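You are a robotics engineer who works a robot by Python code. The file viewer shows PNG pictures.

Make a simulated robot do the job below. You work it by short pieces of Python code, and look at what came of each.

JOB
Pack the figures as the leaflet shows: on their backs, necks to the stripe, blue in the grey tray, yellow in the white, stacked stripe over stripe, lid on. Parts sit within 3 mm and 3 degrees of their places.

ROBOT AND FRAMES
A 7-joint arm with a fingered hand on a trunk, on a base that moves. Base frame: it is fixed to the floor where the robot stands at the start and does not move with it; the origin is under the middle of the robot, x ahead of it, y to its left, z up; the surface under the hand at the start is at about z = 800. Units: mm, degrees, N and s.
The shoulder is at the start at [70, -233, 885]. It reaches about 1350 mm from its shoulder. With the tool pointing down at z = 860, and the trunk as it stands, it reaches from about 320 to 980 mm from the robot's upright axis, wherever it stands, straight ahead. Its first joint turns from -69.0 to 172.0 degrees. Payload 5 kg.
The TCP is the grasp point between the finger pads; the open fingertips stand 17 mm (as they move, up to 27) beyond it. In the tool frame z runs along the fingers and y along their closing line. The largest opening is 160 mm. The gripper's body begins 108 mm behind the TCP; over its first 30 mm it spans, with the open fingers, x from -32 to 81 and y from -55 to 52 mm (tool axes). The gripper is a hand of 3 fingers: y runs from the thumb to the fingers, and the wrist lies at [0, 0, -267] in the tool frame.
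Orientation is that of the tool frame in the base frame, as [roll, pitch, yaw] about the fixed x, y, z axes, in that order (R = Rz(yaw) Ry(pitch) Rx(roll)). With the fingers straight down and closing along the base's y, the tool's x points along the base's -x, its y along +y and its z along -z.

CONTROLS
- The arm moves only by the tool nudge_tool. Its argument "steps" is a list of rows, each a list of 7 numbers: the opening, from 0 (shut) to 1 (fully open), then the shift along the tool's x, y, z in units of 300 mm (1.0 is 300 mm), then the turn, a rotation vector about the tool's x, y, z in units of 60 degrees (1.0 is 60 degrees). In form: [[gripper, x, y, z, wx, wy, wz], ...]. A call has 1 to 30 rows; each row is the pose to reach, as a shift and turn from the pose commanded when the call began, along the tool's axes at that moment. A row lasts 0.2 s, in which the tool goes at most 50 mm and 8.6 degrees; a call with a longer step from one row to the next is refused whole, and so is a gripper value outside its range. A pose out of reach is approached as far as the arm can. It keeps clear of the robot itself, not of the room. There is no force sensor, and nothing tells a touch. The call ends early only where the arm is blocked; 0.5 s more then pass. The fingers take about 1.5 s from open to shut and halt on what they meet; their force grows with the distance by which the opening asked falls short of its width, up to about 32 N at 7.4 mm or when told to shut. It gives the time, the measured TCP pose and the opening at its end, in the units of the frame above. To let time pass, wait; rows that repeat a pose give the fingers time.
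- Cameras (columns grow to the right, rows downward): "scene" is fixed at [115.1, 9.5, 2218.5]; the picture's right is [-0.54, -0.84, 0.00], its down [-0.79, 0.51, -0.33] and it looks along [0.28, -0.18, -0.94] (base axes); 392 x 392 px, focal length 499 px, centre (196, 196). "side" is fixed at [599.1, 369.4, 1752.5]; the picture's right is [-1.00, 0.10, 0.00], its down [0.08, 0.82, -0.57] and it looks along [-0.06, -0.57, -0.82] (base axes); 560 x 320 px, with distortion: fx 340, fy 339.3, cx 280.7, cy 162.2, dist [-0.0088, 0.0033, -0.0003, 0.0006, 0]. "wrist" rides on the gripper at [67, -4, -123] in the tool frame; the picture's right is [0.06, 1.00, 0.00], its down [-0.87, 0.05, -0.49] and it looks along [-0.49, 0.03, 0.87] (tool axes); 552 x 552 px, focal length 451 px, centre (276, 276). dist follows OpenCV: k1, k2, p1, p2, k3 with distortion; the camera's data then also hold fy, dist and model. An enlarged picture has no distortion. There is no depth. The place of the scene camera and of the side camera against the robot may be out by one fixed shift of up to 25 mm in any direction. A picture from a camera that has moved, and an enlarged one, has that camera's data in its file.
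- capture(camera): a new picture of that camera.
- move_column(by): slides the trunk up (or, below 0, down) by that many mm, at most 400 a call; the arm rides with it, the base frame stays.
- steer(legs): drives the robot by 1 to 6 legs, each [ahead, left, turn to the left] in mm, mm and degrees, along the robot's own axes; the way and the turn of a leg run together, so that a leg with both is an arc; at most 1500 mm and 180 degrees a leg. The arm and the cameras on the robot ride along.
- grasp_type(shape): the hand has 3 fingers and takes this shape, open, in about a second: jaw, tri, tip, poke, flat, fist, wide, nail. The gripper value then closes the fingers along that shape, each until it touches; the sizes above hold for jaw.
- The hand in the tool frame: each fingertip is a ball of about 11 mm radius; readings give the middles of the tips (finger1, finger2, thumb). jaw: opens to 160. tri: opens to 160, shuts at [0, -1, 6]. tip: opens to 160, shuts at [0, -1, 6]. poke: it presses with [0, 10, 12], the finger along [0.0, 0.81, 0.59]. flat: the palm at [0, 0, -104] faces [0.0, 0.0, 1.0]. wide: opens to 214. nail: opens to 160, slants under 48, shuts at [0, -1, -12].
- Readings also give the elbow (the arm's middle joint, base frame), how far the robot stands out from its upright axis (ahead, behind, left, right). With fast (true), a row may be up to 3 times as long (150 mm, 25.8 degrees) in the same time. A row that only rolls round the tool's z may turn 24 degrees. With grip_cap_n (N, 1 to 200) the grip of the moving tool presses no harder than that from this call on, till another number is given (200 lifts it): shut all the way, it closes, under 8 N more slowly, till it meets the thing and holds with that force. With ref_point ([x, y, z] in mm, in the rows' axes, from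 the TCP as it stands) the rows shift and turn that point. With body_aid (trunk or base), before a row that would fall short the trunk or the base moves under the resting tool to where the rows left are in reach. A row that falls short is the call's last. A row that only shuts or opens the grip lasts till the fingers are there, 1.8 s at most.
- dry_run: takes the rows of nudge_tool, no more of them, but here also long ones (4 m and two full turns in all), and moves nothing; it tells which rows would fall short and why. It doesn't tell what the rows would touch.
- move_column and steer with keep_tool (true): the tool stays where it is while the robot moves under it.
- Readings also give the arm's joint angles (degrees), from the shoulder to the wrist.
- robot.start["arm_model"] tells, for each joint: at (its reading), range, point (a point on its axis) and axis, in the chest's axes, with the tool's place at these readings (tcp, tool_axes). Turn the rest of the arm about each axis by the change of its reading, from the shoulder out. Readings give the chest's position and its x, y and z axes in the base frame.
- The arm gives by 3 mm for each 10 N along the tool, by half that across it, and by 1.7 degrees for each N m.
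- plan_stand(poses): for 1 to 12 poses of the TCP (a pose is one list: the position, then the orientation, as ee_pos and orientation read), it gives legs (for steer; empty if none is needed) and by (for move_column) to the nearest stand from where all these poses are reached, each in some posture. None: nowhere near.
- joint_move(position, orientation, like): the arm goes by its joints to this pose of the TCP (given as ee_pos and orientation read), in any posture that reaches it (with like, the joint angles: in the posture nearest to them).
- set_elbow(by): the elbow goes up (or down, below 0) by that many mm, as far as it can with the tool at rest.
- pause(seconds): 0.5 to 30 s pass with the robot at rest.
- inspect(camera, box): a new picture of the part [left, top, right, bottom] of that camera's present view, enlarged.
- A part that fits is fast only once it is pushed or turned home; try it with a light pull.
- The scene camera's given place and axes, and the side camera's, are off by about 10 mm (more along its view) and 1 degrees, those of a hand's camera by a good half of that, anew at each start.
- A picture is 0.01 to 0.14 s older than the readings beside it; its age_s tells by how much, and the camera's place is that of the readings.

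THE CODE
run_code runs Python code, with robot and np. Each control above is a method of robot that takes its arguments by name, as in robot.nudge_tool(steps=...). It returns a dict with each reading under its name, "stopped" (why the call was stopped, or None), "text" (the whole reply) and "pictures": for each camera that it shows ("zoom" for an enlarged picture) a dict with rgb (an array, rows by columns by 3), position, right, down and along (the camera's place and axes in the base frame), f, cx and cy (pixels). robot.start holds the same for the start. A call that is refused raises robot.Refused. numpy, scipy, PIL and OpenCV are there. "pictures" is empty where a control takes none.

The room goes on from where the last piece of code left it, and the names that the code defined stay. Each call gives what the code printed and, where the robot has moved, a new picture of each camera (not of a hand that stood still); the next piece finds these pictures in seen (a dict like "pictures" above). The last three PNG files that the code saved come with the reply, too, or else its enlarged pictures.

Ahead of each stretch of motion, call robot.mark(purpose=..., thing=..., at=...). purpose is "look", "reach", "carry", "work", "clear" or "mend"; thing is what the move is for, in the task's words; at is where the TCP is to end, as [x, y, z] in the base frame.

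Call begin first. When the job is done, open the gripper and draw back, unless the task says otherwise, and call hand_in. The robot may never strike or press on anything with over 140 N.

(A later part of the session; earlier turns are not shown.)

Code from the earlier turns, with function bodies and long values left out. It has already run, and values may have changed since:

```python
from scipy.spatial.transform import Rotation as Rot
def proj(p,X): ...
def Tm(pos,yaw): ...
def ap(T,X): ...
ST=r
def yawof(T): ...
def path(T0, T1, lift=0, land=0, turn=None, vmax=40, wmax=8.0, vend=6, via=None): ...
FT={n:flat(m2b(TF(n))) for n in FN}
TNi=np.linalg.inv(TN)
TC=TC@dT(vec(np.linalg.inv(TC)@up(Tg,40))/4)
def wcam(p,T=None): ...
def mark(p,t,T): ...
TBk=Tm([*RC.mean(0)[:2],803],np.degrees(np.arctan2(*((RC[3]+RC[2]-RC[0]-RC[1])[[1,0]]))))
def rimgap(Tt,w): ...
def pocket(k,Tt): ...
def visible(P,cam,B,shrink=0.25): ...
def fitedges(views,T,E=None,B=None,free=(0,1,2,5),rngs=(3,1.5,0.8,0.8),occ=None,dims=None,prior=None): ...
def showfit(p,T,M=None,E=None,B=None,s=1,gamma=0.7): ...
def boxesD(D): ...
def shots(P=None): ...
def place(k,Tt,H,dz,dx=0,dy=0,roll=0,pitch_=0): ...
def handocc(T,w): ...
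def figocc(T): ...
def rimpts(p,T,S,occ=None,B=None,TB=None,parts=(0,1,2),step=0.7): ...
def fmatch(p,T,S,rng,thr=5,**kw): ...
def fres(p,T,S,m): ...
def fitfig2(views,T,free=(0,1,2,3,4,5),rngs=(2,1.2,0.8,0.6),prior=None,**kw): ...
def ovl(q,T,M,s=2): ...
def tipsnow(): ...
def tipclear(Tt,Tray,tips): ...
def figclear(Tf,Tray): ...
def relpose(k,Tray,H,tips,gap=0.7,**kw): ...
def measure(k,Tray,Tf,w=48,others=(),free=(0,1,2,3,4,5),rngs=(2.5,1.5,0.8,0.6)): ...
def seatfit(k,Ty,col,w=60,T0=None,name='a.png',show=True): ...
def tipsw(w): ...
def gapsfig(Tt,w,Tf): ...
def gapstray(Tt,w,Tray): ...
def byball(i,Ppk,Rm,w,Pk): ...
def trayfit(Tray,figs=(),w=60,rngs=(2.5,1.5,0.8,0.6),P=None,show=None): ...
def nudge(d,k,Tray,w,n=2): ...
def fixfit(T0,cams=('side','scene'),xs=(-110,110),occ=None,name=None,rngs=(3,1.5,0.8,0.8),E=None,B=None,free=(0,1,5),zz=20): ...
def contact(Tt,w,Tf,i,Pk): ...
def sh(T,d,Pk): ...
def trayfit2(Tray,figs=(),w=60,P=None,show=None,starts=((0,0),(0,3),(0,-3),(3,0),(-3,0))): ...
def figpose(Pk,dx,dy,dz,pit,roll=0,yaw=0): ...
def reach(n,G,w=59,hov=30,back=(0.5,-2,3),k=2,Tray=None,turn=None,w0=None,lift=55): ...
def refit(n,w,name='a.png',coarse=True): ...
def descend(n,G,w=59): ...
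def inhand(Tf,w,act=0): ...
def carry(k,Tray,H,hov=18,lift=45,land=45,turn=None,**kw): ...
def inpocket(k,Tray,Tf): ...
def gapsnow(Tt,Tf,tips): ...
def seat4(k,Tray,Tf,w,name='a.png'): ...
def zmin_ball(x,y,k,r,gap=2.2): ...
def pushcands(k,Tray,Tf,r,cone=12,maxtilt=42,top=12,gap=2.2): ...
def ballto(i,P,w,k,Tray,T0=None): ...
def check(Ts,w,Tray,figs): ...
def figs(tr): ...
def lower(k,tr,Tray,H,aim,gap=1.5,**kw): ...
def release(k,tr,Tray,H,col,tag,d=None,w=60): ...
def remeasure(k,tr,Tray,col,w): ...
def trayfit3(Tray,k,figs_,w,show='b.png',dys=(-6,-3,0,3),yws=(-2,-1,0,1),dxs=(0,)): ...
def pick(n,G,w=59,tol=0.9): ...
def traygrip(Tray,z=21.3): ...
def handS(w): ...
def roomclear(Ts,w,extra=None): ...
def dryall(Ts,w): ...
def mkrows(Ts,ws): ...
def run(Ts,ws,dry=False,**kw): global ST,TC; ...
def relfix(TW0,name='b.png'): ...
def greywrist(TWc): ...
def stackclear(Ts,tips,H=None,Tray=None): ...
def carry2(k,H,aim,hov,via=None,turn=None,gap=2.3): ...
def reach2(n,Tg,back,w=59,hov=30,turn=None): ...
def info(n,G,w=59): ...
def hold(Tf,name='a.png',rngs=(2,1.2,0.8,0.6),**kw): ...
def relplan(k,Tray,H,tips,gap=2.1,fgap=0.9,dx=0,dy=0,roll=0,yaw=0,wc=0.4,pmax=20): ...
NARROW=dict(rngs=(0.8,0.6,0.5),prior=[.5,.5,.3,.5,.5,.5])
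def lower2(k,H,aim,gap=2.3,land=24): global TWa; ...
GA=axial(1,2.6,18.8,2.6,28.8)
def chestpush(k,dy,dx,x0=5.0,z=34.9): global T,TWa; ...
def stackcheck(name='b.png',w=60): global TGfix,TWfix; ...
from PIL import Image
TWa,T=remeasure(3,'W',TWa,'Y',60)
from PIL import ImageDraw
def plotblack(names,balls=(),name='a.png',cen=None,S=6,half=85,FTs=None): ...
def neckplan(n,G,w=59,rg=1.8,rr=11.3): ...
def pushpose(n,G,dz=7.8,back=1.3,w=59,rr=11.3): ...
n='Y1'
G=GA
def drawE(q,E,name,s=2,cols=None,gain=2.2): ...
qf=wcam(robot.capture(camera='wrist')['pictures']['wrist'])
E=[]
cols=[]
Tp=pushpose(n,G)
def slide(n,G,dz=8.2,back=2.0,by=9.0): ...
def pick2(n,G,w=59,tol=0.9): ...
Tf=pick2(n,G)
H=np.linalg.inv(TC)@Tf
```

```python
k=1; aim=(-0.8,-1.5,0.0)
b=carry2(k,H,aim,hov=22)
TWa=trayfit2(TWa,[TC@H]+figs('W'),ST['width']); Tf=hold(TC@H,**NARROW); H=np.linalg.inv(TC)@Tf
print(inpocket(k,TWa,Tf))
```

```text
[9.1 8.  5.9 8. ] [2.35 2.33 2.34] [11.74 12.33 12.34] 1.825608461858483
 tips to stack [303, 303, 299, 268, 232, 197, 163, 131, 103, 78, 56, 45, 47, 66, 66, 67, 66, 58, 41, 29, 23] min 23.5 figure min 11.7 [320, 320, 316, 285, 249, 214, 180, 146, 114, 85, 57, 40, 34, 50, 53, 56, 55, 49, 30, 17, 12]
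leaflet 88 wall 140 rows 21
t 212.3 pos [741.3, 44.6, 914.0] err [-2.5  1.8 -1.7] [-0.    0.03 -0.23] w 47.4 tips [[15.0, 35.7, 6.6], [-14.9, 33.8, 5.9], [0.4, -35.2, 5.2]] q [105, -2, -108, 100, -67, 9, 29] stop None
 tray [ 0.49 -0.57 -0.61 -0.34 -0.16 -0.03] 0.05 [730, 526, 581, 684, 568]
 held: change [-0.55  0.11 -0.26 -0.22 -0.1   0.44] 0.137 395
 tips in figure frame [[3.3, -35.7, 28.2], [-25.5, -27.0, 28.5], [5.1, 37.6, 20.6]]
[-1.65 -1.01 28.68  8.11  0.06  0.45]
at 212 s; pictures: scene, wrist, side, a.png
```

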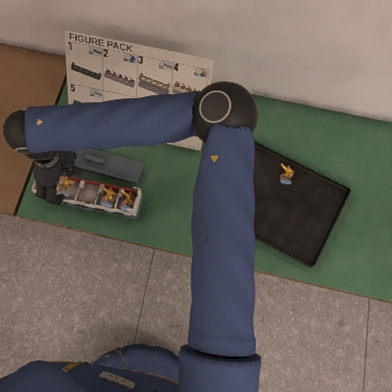

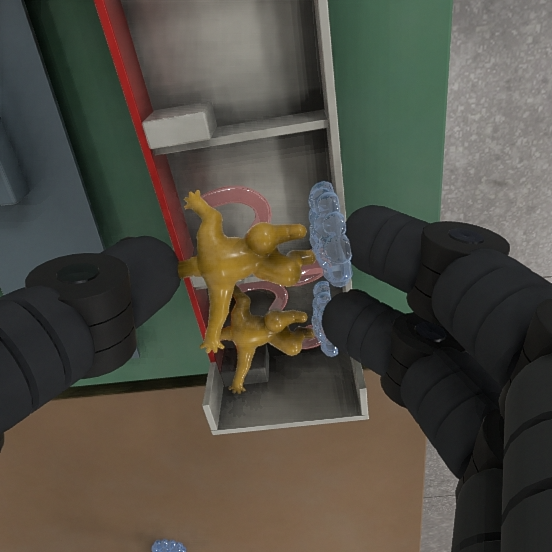

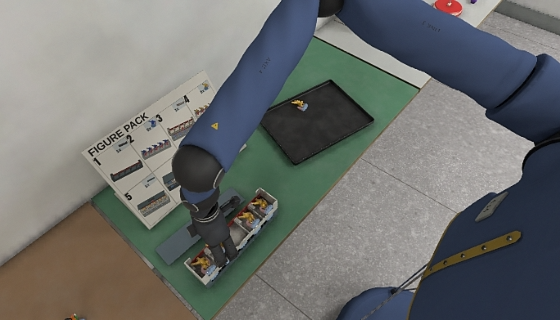

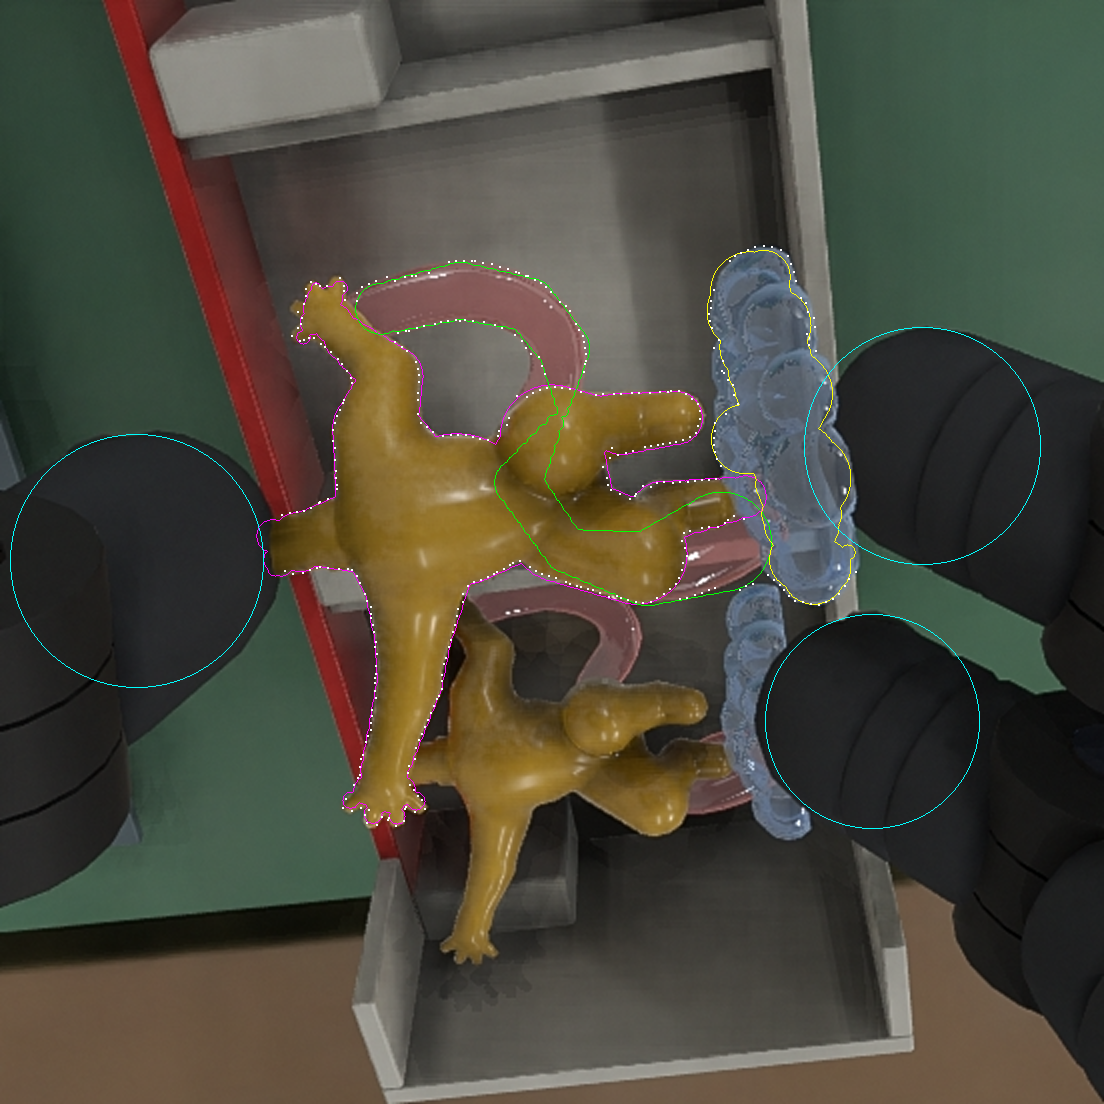

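```python
aim=(-1.0,-1.5,-0.2)
H=lower2(k,H,aim,gap=2.3,land=15)
```

```text
plan [8.8 8.  5.7 7.8] [2.37 2.31 2.52] [ 9.8  10.31 10.52] 1.8 [36.05  9.05 39.46]
t 213.4 pos [740.3, 45.5, 889.9] err [-2.5  2.9 -3.1] [ 0.09 -0.03 -0.39] w 47.4 tips [[15.0, 35.7, 6.6], [-14.9, 33.8, 5.9], [0.4, -35.2, 5.2]] q [104, -2, -110, 100, -66, 8, 29] stop None
 tray [-0.91 -0.46  0.49 -0.07  0.02 -0.12] 0.07 [763]
 held: change [ 0.03  0.02  0.05 -0.07 -0.46  0.2 ] 0.139 395
 tips in figure frame [[3.2, -35.7, 28.1], [-25.5, -26.9, 28.6], [5.2, 37.6, 20.6]]
 at [ 0.16 -1.21  5.56  7.93 -0.49  0.09] [1.73 1.75 2.05] 2.089781822048325 [[3.2, -39.9, 31.8], [-25.5, -31.2, 33.3], [5.1, 33.8, 34.6]]
at 213 s; pictures: scene, wrist, side, a.png
```

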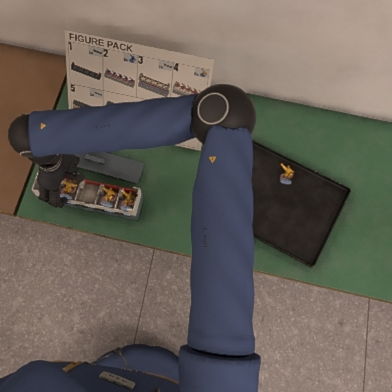

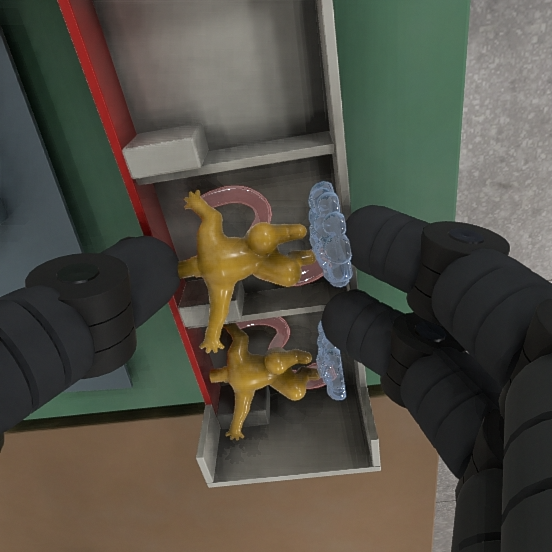

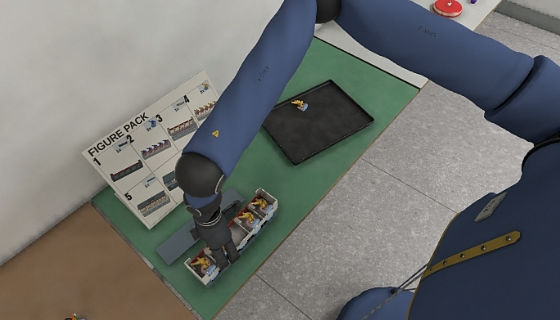

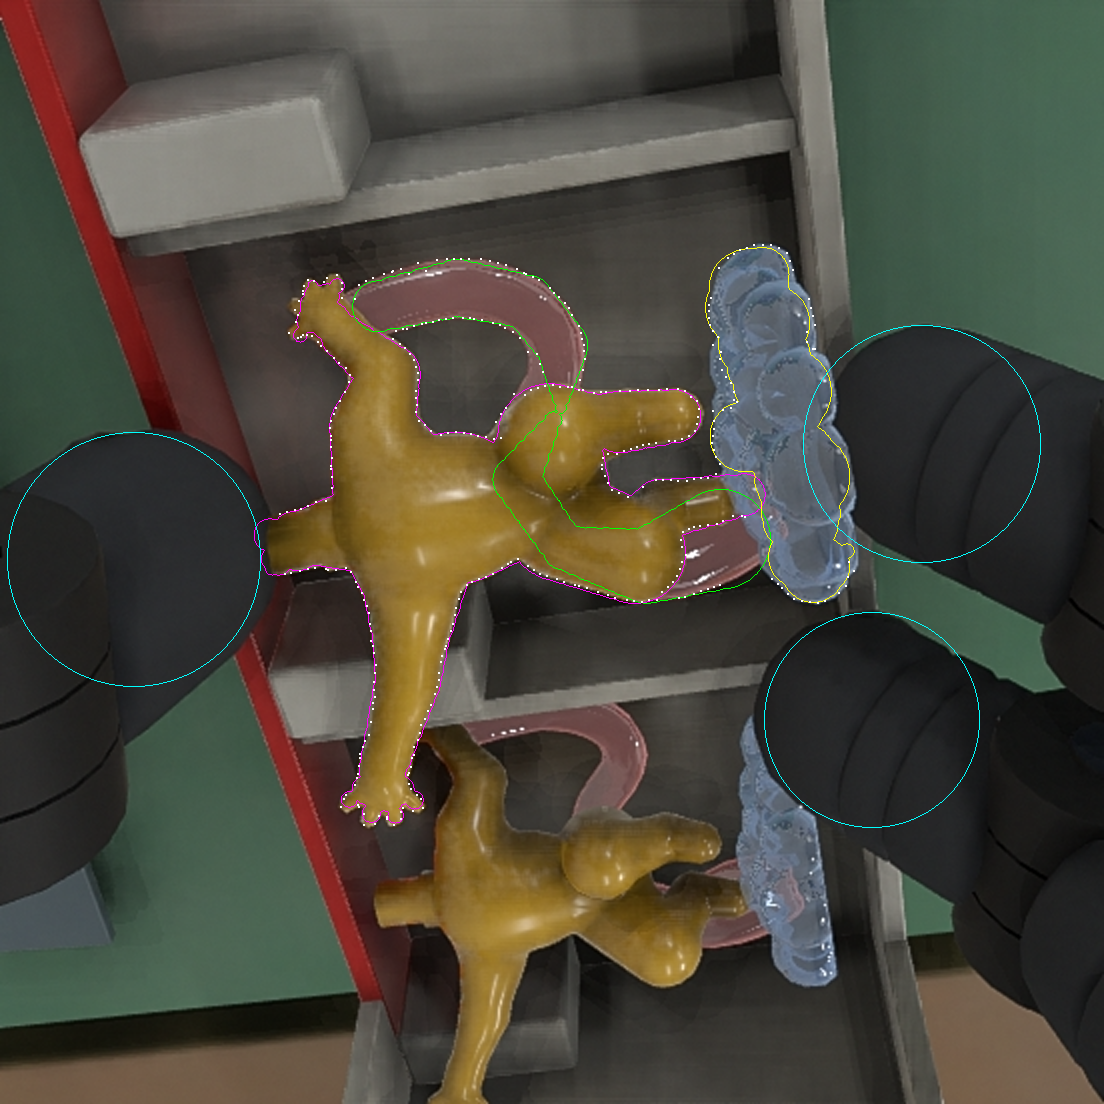

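```python
TWa,T=release(k,'W',TWa,H,'Y','A',d=(-1.1,-0.2,0.5))
```

```text
t 213.8 pos [741.5, 45.4, 889.4] err [-2.   1.9 -4.1] [ 0.09 -0.03 -0.39] w 47.3 tips [[15.0, 35.7, 6.6], [-14.9, 33.8, 5.9], [0.4, -35.2, 5.2]] q [104, -2, -110, 100, -66, 8, 29] stop None
 tray [-0.41  0.3   0.37 -0.02 -0.06  0.01] 0.07 [767]
 release at [-0.52 -1.71  5.74  7.95 -0.44  0.07] [2.13 1.96 2.25]
t 215.0 pos [741.5, 45.5, 889.5] err [-2.  2. -4.] [ 0.09 -0.03 -0.39] w 59.3 tips [[15.3, 40.1, 6.1], [-14.3, 40.7, 6.0], [-0.5, -42.9, 5.3]] q [104, -2, -110, 100, -66, 8, 29] stop None
 tray [ 0.42  0.24 -0.15 -0.04  0.05  0.01] 0.07 [863]
 pocket 1 (0, 1, 2, 3, 4, 5) [ 1.31  0.55 -0.04 -1.52 -0.32 -1.93] 0.167 415
 pocket 1 (0, 1, 2, 5) [ 1.01  0.61 -0.66 -0.    0.   -2.72] 0.188 416
 pocket 1 (0, 1, 5) [ 1.64  0.42  0.65  0.    0.   -2.6 ] 0.205 413
 base landed [ 0.13  0.76 -0.53 -0.    0.   -2.76] centre [ 1.07  0.61 -0.53 -0.    0.   -2.76]
at 215 s; pictures: scene, wrist, side, a.png
```

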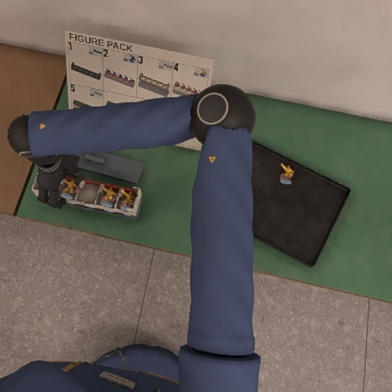

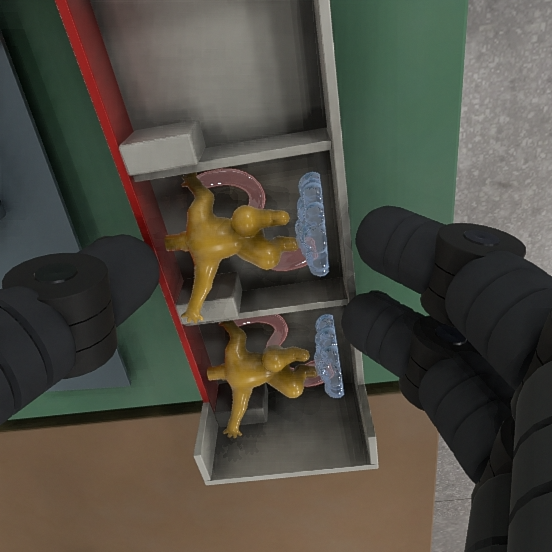

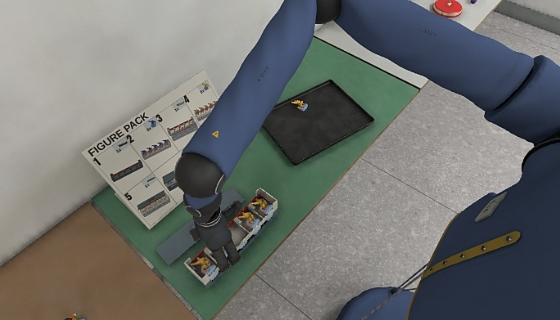

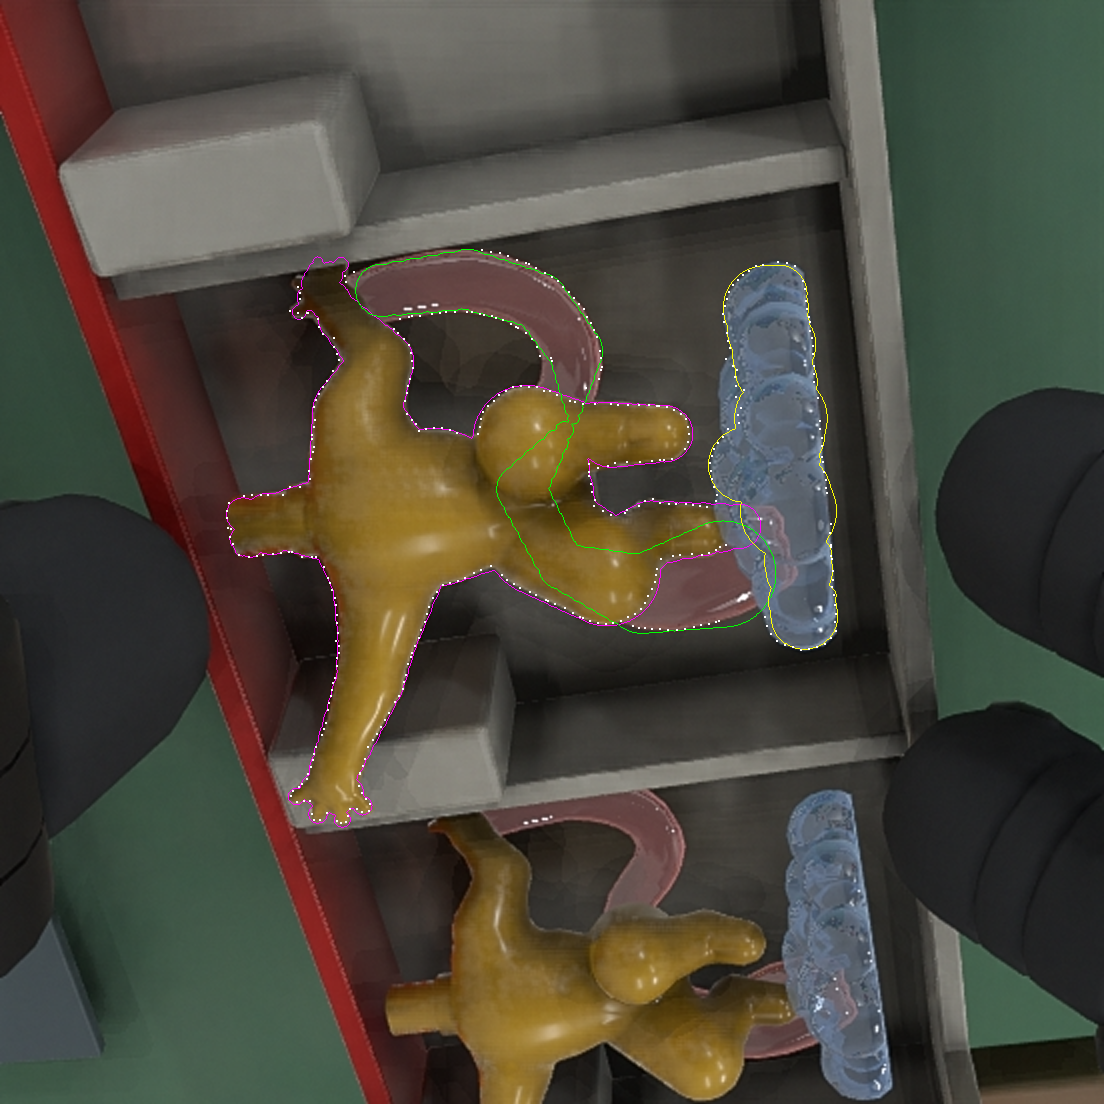

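```python
oc=pushcands(k,TWa,T,r=12,gap=2.4,top=16,maxtilt=35)
print(ap(np.linalg.inv(pocket(k,TWa))@TC,tipsw(60)).round(1))
```

```text
error now [ 1.07  0.61 -2.76]
1.1 ball [26.  -2.  33.5] u [-1.55  0.54] left [-0.4   0.62 -0.19] n [-0.83  0.03 -0.55] da 0 p [16.  -1.6 26.9]
1.11 ball [26.  -3.  33.5] u [-1.44  0.64] left [-0.3   0.7  -0.15] n [-0.83  0.09 -0.55] da 0 p [16.  -1.9 26.9]
1.11 ball [26.  -1.  33.5] u [-1.67  0.43] left [-0.51  0.52 -0.25] n [-0.83 -0.03 -0.55] da 0 p [16.  -1.3 26.9]
1.13 ball [26.   0.  33.5] u [-1.62  0.44] left [-0.45  0.52 -0.2 ] n [-0.83 -0.08 -0.55] da -4 p [16.  -1.  26.9]
1.15 ball [-12.   37.   35.2] u [-1.71 -1.27] left [0.86 0.36 0.08] n [-0.37 -0.85 -0.37] da 0 p [-16.4  26.8  30.7]
1.15 ball [-8.  34.  35.5] u [-1.75 -1.18] left [0.81 0.43 0.08] n [-0.67 -0.63 -0.4 ] da 0 p [-16.   26.5  30.7]
1.16 ball [-9.  35.  35.5] u [-1.74 -1.2 ] left [0.82 0.41 0.08] n [-0.59 -0.7  -0.39] da 0 p [-16.1  26.6  30.7]
1.16 ball [-7.  32.  35.5] u [-1.75 -1.16] left [0.79 0.46 0.09] n [-0.77 -0.49 -0.41] da 0 p [-16.2  26.1  30.6]
1.16 ball [-11.   36.   35.4] u [-1.71 -1.25] left [0.84 0.38 0.08] n [-0.45 -0.8  -0.4 ] da 0 p [-16.5  26.4  30.6]
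1.16 ball [25.  -4.  33.4] u [-1.32  0.69] left [-0.19  0.79 -0.12] n [-0.81  0.16 -0.57] da 0 p [15.3 -2.1 26.6]
1.16 ball [-13.   37.   35.2] u [-1.68 -1.3 ] left [0.87 0.34 0.08] n [-0.3  -0.87 -0.38] da 0 p [-16.6  26.5  30.6]
1.16 ball [-8.  33.  35.5] u [-1.74 -1.19] left [0.8  0.44 0.08] n [-0.7  -0.58 -0.42] da 0 p [-16.4  26.1  30.5]
1.17 ball [-10.   35.   35.5] u [-1.71 -1.23] left [0.83 0.4  0.08] n [-0.54 -0.73 -0.41] da 0 p [-16.5  26.2  30.5]
1.17 ball [-9.  34.  35.5] u [-1.72 -1.21] left [0.81 0.42 0.08] n [-0.63 -0.66 -0.42] da 0 p [-16.5  26.1  30.5]
1.17 ball [-6.  31.  35.5] u [-1.62 -1.09] left [0.79 0.42 0.09] n [-0.65 -0.61 -0.45] da 0 p [-13.8  23.6  30.1]
1.17 ball [-16.   38.   34.9] u [-1.64 -1.38] left [0.92 0.27 0.07] n [-0.06 -0.93 -0.36] da 0 p [-16.8  26.8  30.7]
[[  1.2 -44.6  32. ]
 [-28.  -37.8  33.4]
 [  5.4  39.   35. ]]
at 215 s; pictures: none, as the robot has not moved
```

```python
Pk=pocket(k,TWa); c=np.array([-8,33.5,35.6]); u=np.array([-1.73,-1.19,0]); e=u/np.linalg.norm(u)
Ws=[(0.5,38,35.8),c-e*2.2,c+e*0.6,c+u+e*0.7]
Ts=[ballto(2,p,60,k,TWa) for p in Ws]
check(Ts,60,TWa,figs('W')); print(contact(ballto(2,c,60,k,TWa),60,T,2,Pk))
assert min(gapstray(t,60,TWa).min() for t in Ts)>2.2 and min(gapsfig(t,60,f)[:2].min() for t in Ts for f in figs('W'))>2.5
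mark('work','yellow figure',Ts[-1]); run(Ts,60)
TWa,T=remeasure(k,'W',TWa,'Y',60)
```

```text
[[-62.0, -46.0, 33.0], [-91.0, -39.0, 34.0], [-58.0, 38.0, 36.0]] tray [5.9 3.6 3.8] figs [9.5 9.  6.5]
[[-68.0, -49.0, 33.0], [-98.0, -42.0, 34.0], [-64.0, 35.0, 36.0]] tray [8.2 4.8 3.1] figs [13.4  8.5  2.2]
[[-71.0, -50.0, 33.0], [-100.0, -44.0, 34.0], [-67.0, 33.0, 36.0]] tray [9.4 5.7 3.1] figs [15.5  9.3 -0.4]
[[-73.0, -52.0, 33.0], [-102.0, -45.0, 34.0], [-68.0, 32.0, 36.0]] tray [10.4  6.4  3.1] figs [17.1 10.1 -2.3]
(np.float64(0.13478711799689158), array([-16.22,  26.3 ,  30.64]), array([-0.68, -0.6 , -0.41]))
t 216.1 pos [747.8, 61.7, 892.6] err [-2.1  2.2 -1.6] [ 0.19 -0.03 -0.39] w 59.5 tips [[15.3, 40.1, 6.1], [-14.3, 40.7, 6.0], [-0.5, -42.9, 5.3]] q [103, -3, -109, 99, -66, 8, 30] stop None
 tray [ 0.02 -0.66 -1.13  0.05  0.06  0.02] 0.06 [978]
 pocket 1 (0, 1, 2, 3, 4, 5) [ 0.86  0.44 -0.37  0.29 -1.02 -0.79] 0.158 427
 pocket 1 (0, 1, 2, 5) [ 0.92  0.44 -0.34  0.    0.   -0.59] 0.152 421
 pocket 1 (0, 1, 5) [ 1.27  0.33  0.65  0.    0.   -0.46] 0.16 424
 centre [ 0.98  0.45 -0.23  0.   -0.   -0.53] gaps [16.19 28.51 -0.2 ] [10.5   6.82  4.13]
at 216 s; pictures: scene, wrist, side, a.png
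```

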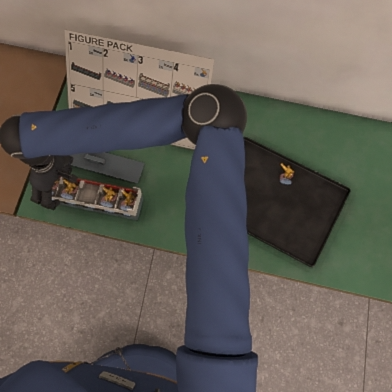

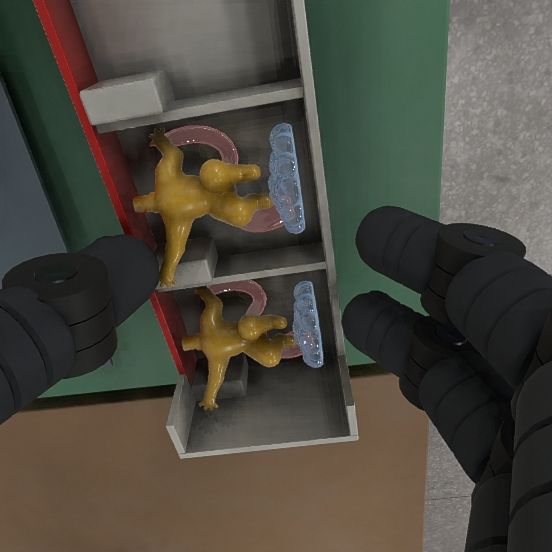

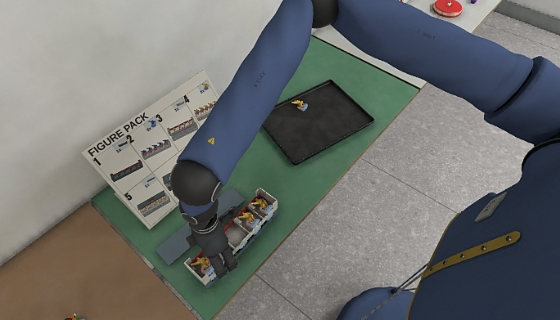

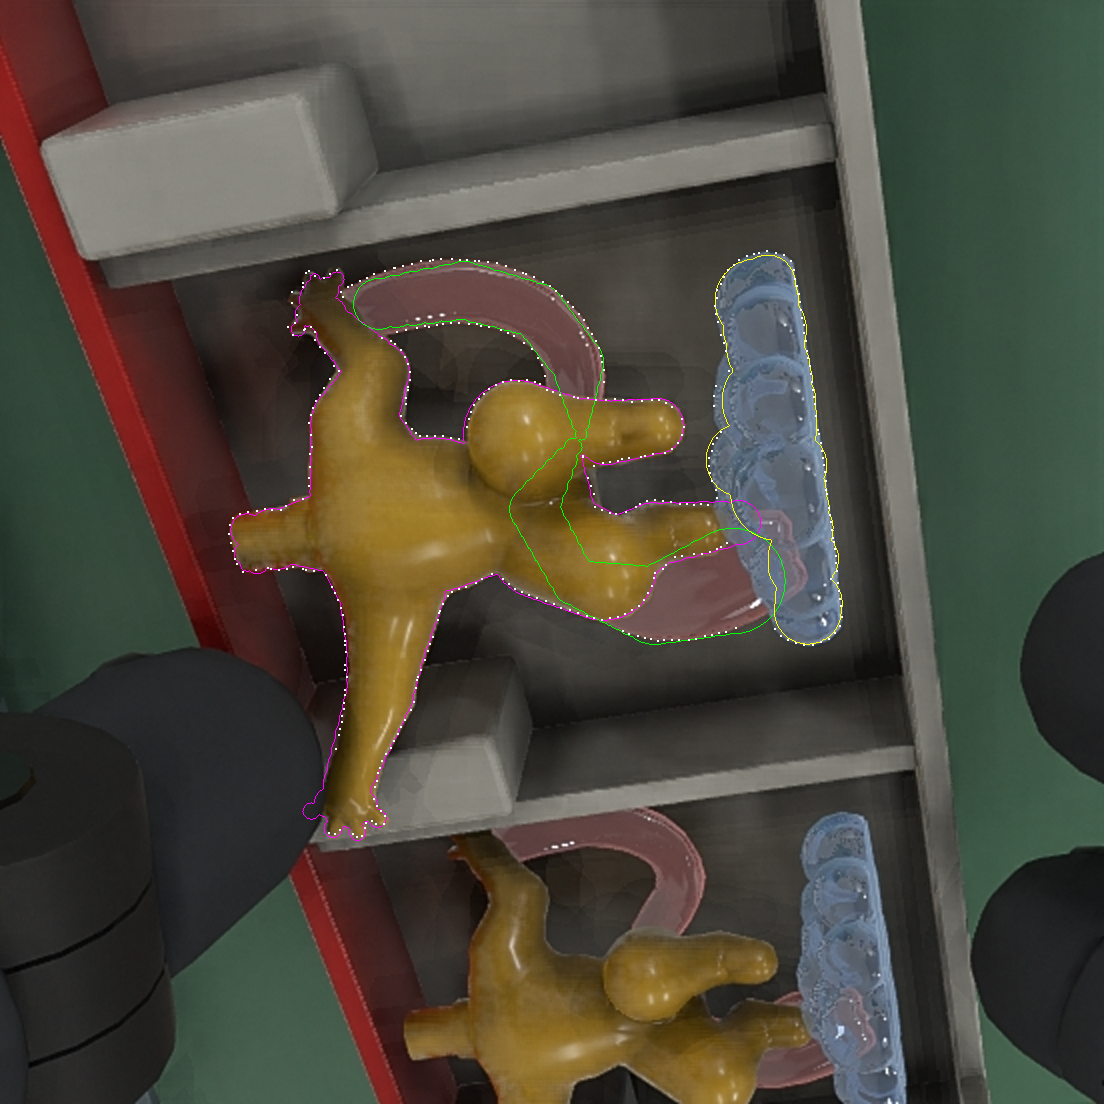

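```python
left=['Y2']; n='Y2'; G=GA; Tp=pushpose(n,G,dz=8.8,back=2)
print(yawof(TC),yawof(Tp),rimgap(Tp,59).reshape(-1,3).min(0))
reach2(n,Tp,(2.0,2.0,2.0),hov=22)
Tf,out=refit(n,59); FT[n]=Tf
qf=wcam(robot.capture(camera='wrist')['pictures']['wrist']); drawE(qf,E,'b.png',cols=cols)
for dz in (8,8.5,9,9.5): print(dz,rimgap(pushpose(n,G,dz=dz,back=2),59).reshape(-1,3).min(0))
```

```text
30.892245834724733 31.548639937945737 [81.   83.04  2.21]
 tips to stack [6, 18, 29, 53, 52, 52, 53, 33, 26, 28, 53, 87, 124, 161, 196, 231, 268, 305, 341, 370, 381, 382, 382] min 4.8 figure min 4.8 
leaflet 150 wall 152 rows 23
t 221.8 pos [448.2, -518.6, 862.3] err [-0.3  1.2  0.2] [-0.05  0.15 -0.33] w 59.5 tips [[15.3, 40.1, 6.1], [-14.3, 40.7, 6.0], [-0.5, -42.9, 5.3]] q [107, 43, -127, 91, -69, 19, -28] stop None
 coarse [-0.26  0.68 -0.36] 0.12
  (0, 1, 2, 3, 4, 5) [-0.98  0.63 -1.74 -0.34 -0.37 -0.32] 0.152 455
  (0, 1, 5) [-0.39  0.78  0.    0.    0.   -0.39] 0.202 445
  (0, 1, 2, 5) [-1.05  0.71 -1.74  0.    0.   -0.46] 0.154 454
8 [79.62 81.44 -0.32]
8.5 [79.97 81.78  0.2 ]
9 [80.31 82.12  0.73]
9.5 [80.7  82.51  1.29]
at 222 s; pictures: scene, wrist, side, a.png, b.png
```

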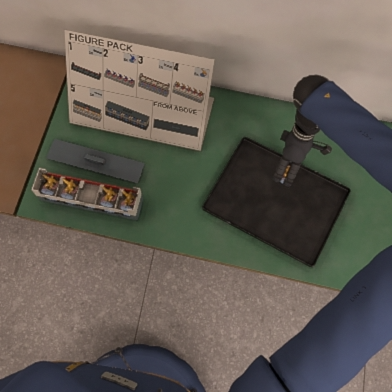

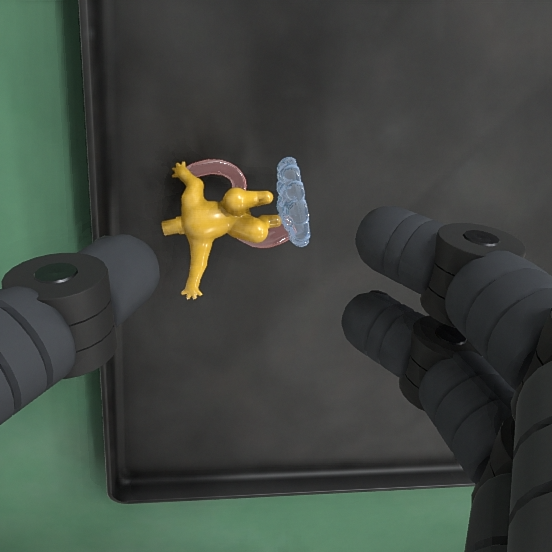

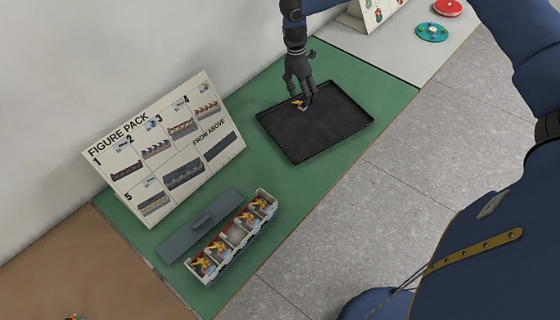

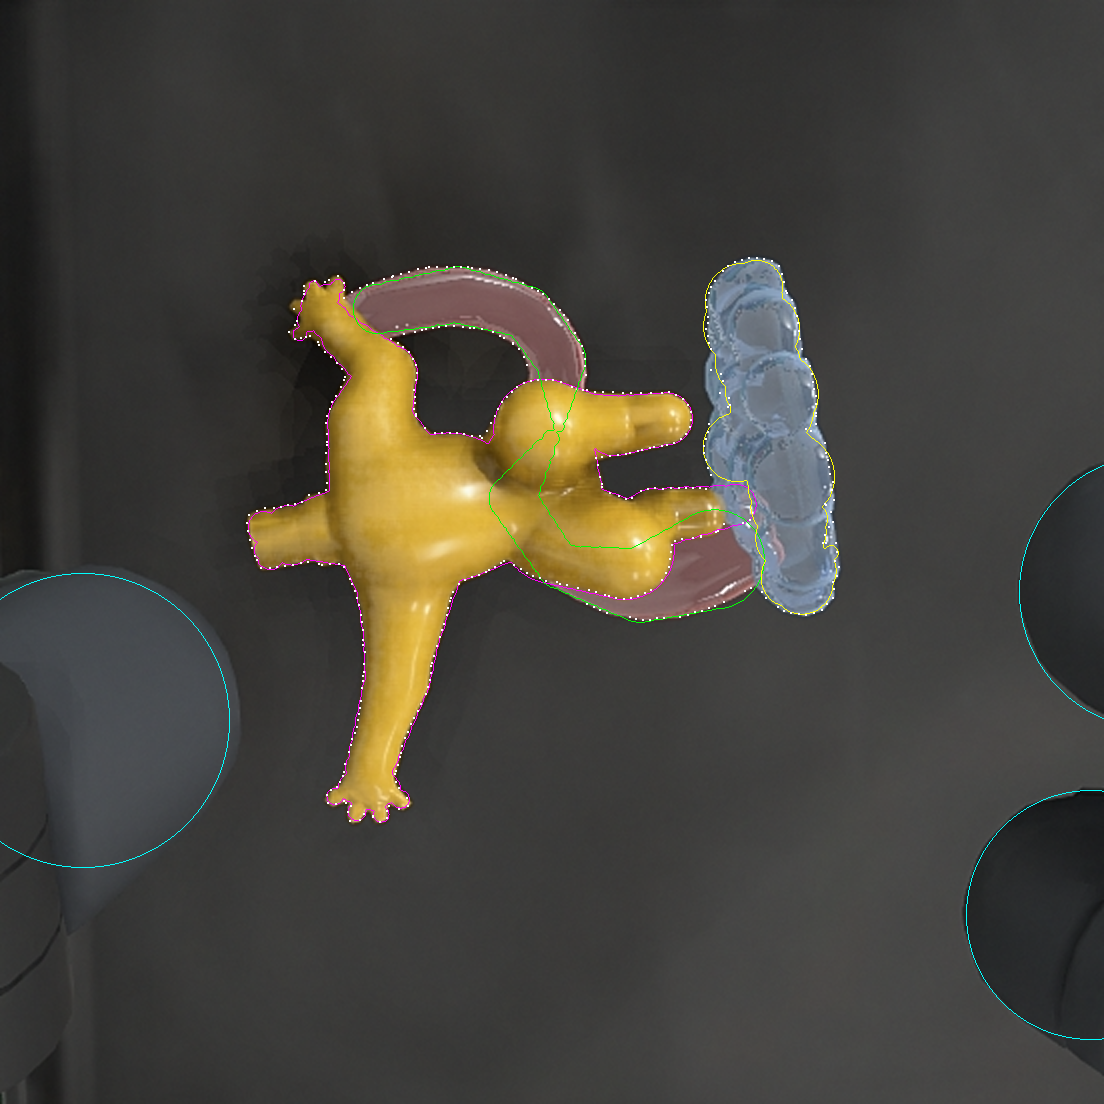

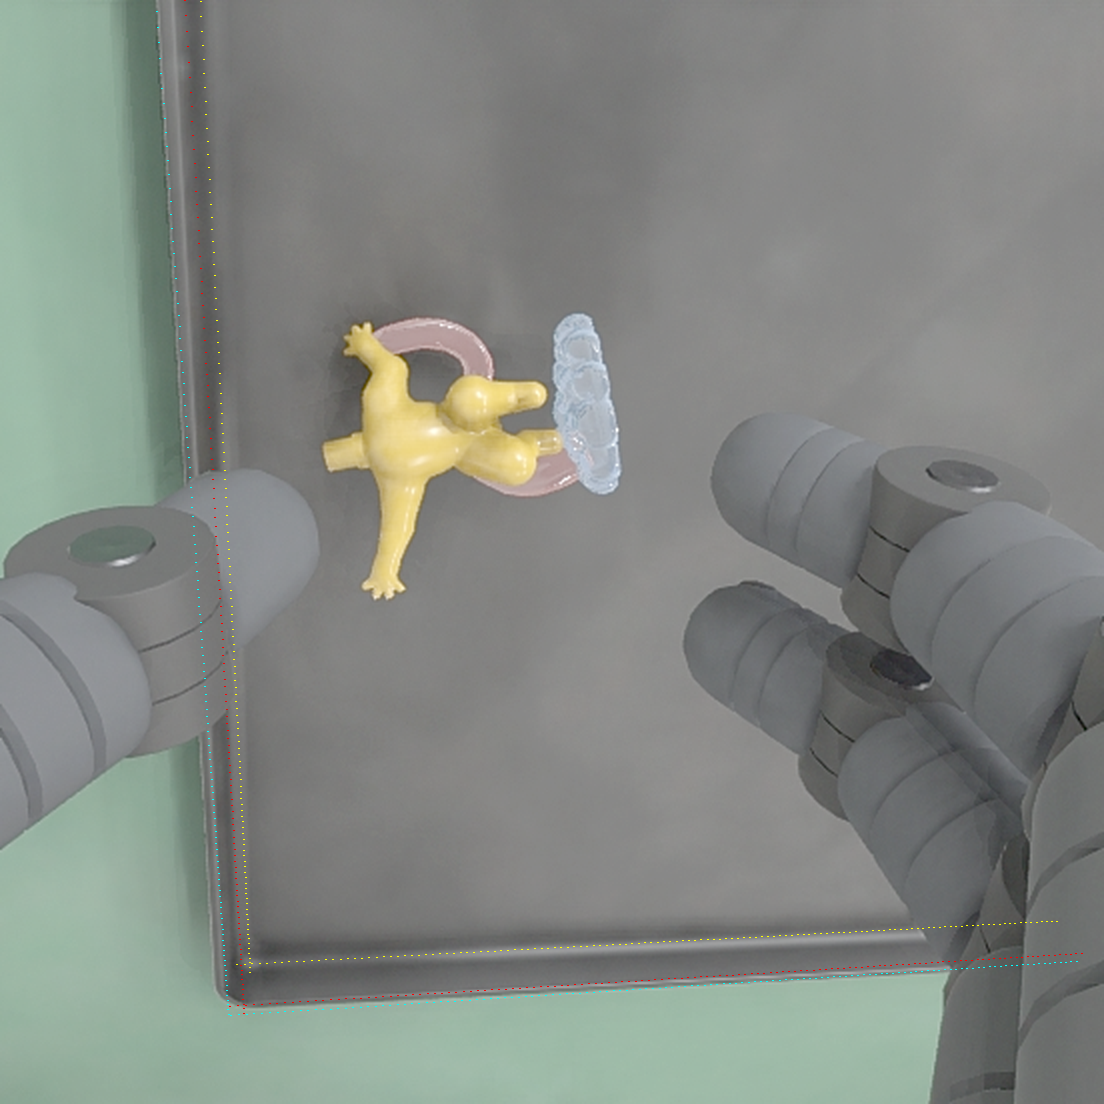

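```python
TBk0=TBk.copy(); TBk=TBk.copy(); TBk[:3,3]+=FT[n][:3,:3]@np.array([-1.0,0.7,-1.7])
slide(n,G,dz=8.6,back=1.3,by=9.5)
```

```text
rim gap [81.6 83.4  2.4]
t 223.5 pos [440.9, -509.6, 839.1] err [-0.9  2.1  0.9] [ 0.05  0.07 -0.51] w 59.9 tips [[15.3, 40.1, 6.1], [-14.3, 40.7, 6.0], [-0.5, -42.9, 5.3]] q [107, 44, -128, 93, -67, 18, -26] stop None
 coarse [ 0.04  0.6  -0.55] 0.12
  (0, 1, 2, 3, 4, 5) [-0.17  0.35 -0.35 -1.24 -0.17 -0.09] 0.157 437
  (0, 1, 5) [-0.04  0.65  0.    0.    0.   -0.65] 0.172 429
  (0, 1, 2, 5) [-0.32  0.63 -0.62  0.    0.   -0.7 ] 0.171 435
(99, '-') [84.81 86.28  2.66]
 tips in figure frame [[2.9, -46.1, 38.4], [-26.6, -40.6, 38.4], [3.0, 36.0, 27.6]]
[[  2.89 -46.1   38.45]
 [-26.6  -40.58  38.45]
 [  3.    35.96  27.61]]
at 224 s; pictures: scene, wrist, side, a.png
```

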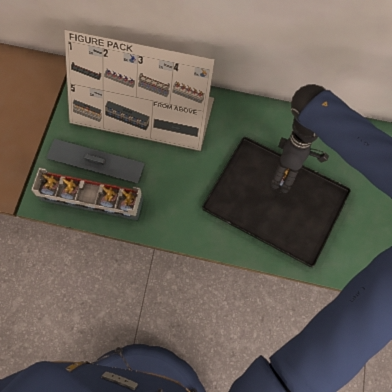

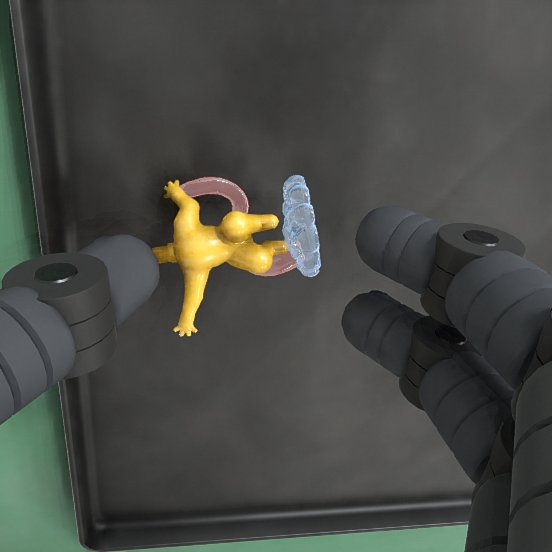

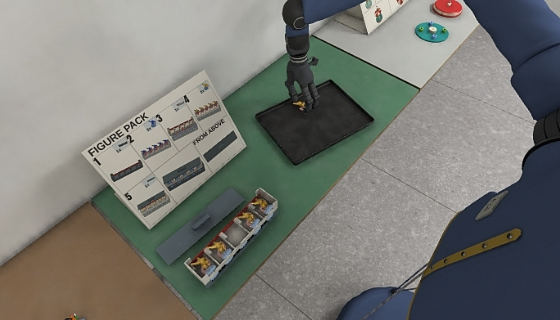

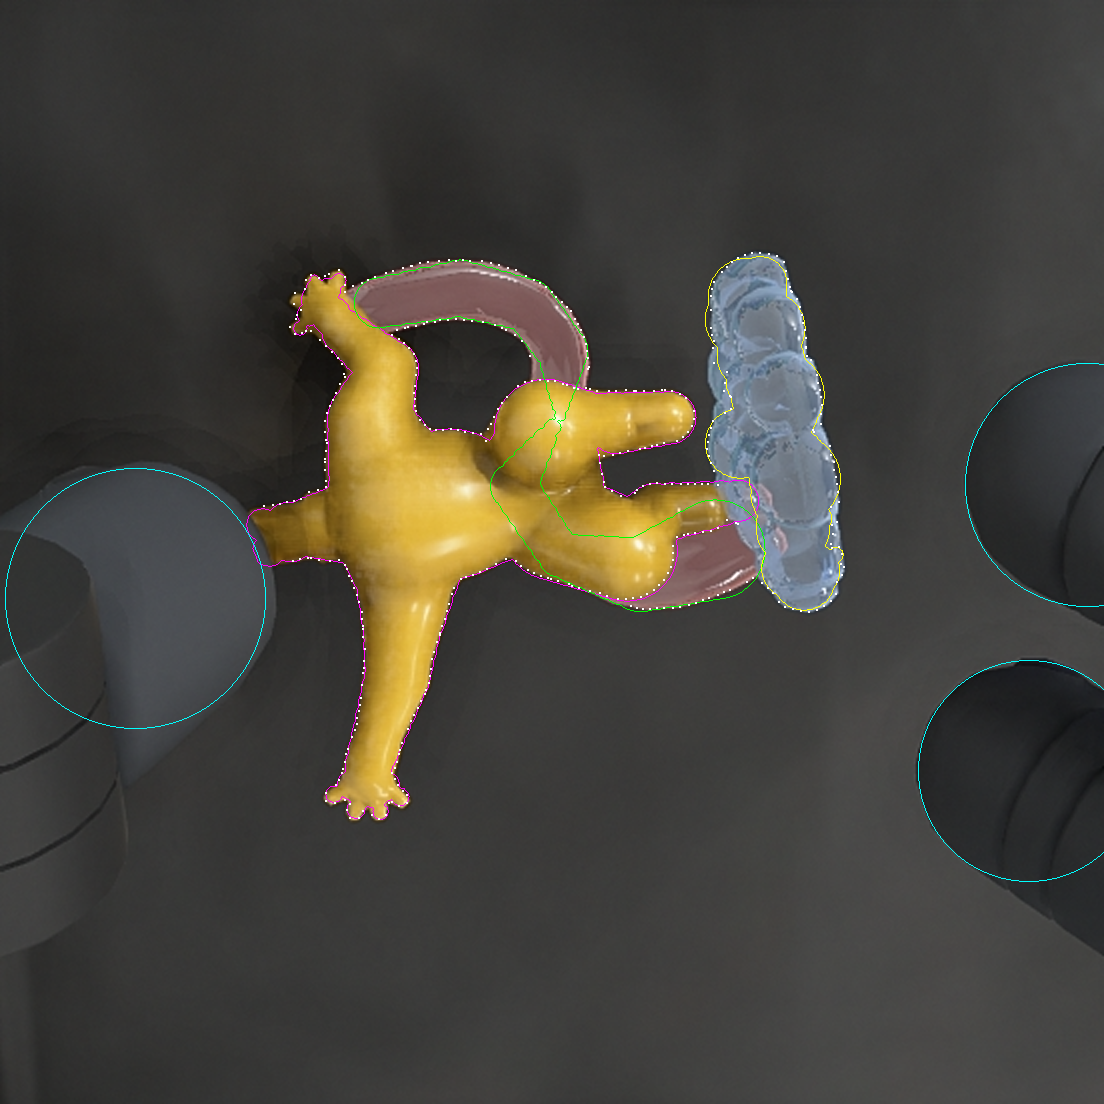

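```python
G2=dict(G); G2['T']=Tm([-0.2,-0.7,0],0)@G['T']
Tf=pick2(n,G2); H=np.linalg.inv(TC)@Tf
```

```text
[[7.1, 11.9, 1.2], [4.4, 9.7, 2.2], [3.4, 8.5, 2.1], [3.4, 8.1, 2.1]] [np.float64(8.0), np.float64(5.1), np.float64(3.6), np.float64(3.4)]
t 224.8 pos [445.4, -512.9, 827.8] err [-0.3  2.3 -1.2] [-0.15  0.07 -0.51] w 59.9 tips [[15.3, 40.1, 6.1], [-14.3, 40.7, 6.0], [-0.5, -42.9, 5.3]] q [106, 43, -128, 91, -66, 18, -26] stop None
  (0, 1, 2, 3, 4, 5) [ 0.87 -0.46  0.49 -0.58 -0.19  0.51] 0.156 438
  (0, 1, 5) [ 0.61 -0.37  0.    0.    0.    0.23] 0.147 441
  (0, 1, 2, 5) [ 0.82 -0.34  0.47  0.    0.    0.22] 0.154 441
 tips in figure frame [[0.9, -40.5, 28.8], [-28.5, -34.5, 28.8], [2.3, 41.5, 17.9]]
 tips in figure frame [[0.7, -40.6, 28.3], [-28.7, -34.5, 28.4], [2.5, 41.5, 18.3]]
t 226.1 pos [445.2, -512.9, 827.6] err [-0.5  2.3 -1.4] [-0.15  0.07 -0.51] w 47.5 tips [[14.5, 35.4, 5.9], [-14.8, 33.4, 6.1], [-0.5, -35.7, 5.4]] q [106, 43, -128, 91, -66, 18, -26] stop None
 held: change [-0.82 -0.75  0.68  0.14 -0.87  0.78] 0.156 397
 tips in figure frame [[2.4, -35.4, 27.3], [-26.5, -27.0, 27.5], [2.9, 38.0, 17.7]]
at 226 s; pictures: scene, wrist, side, a.png
```

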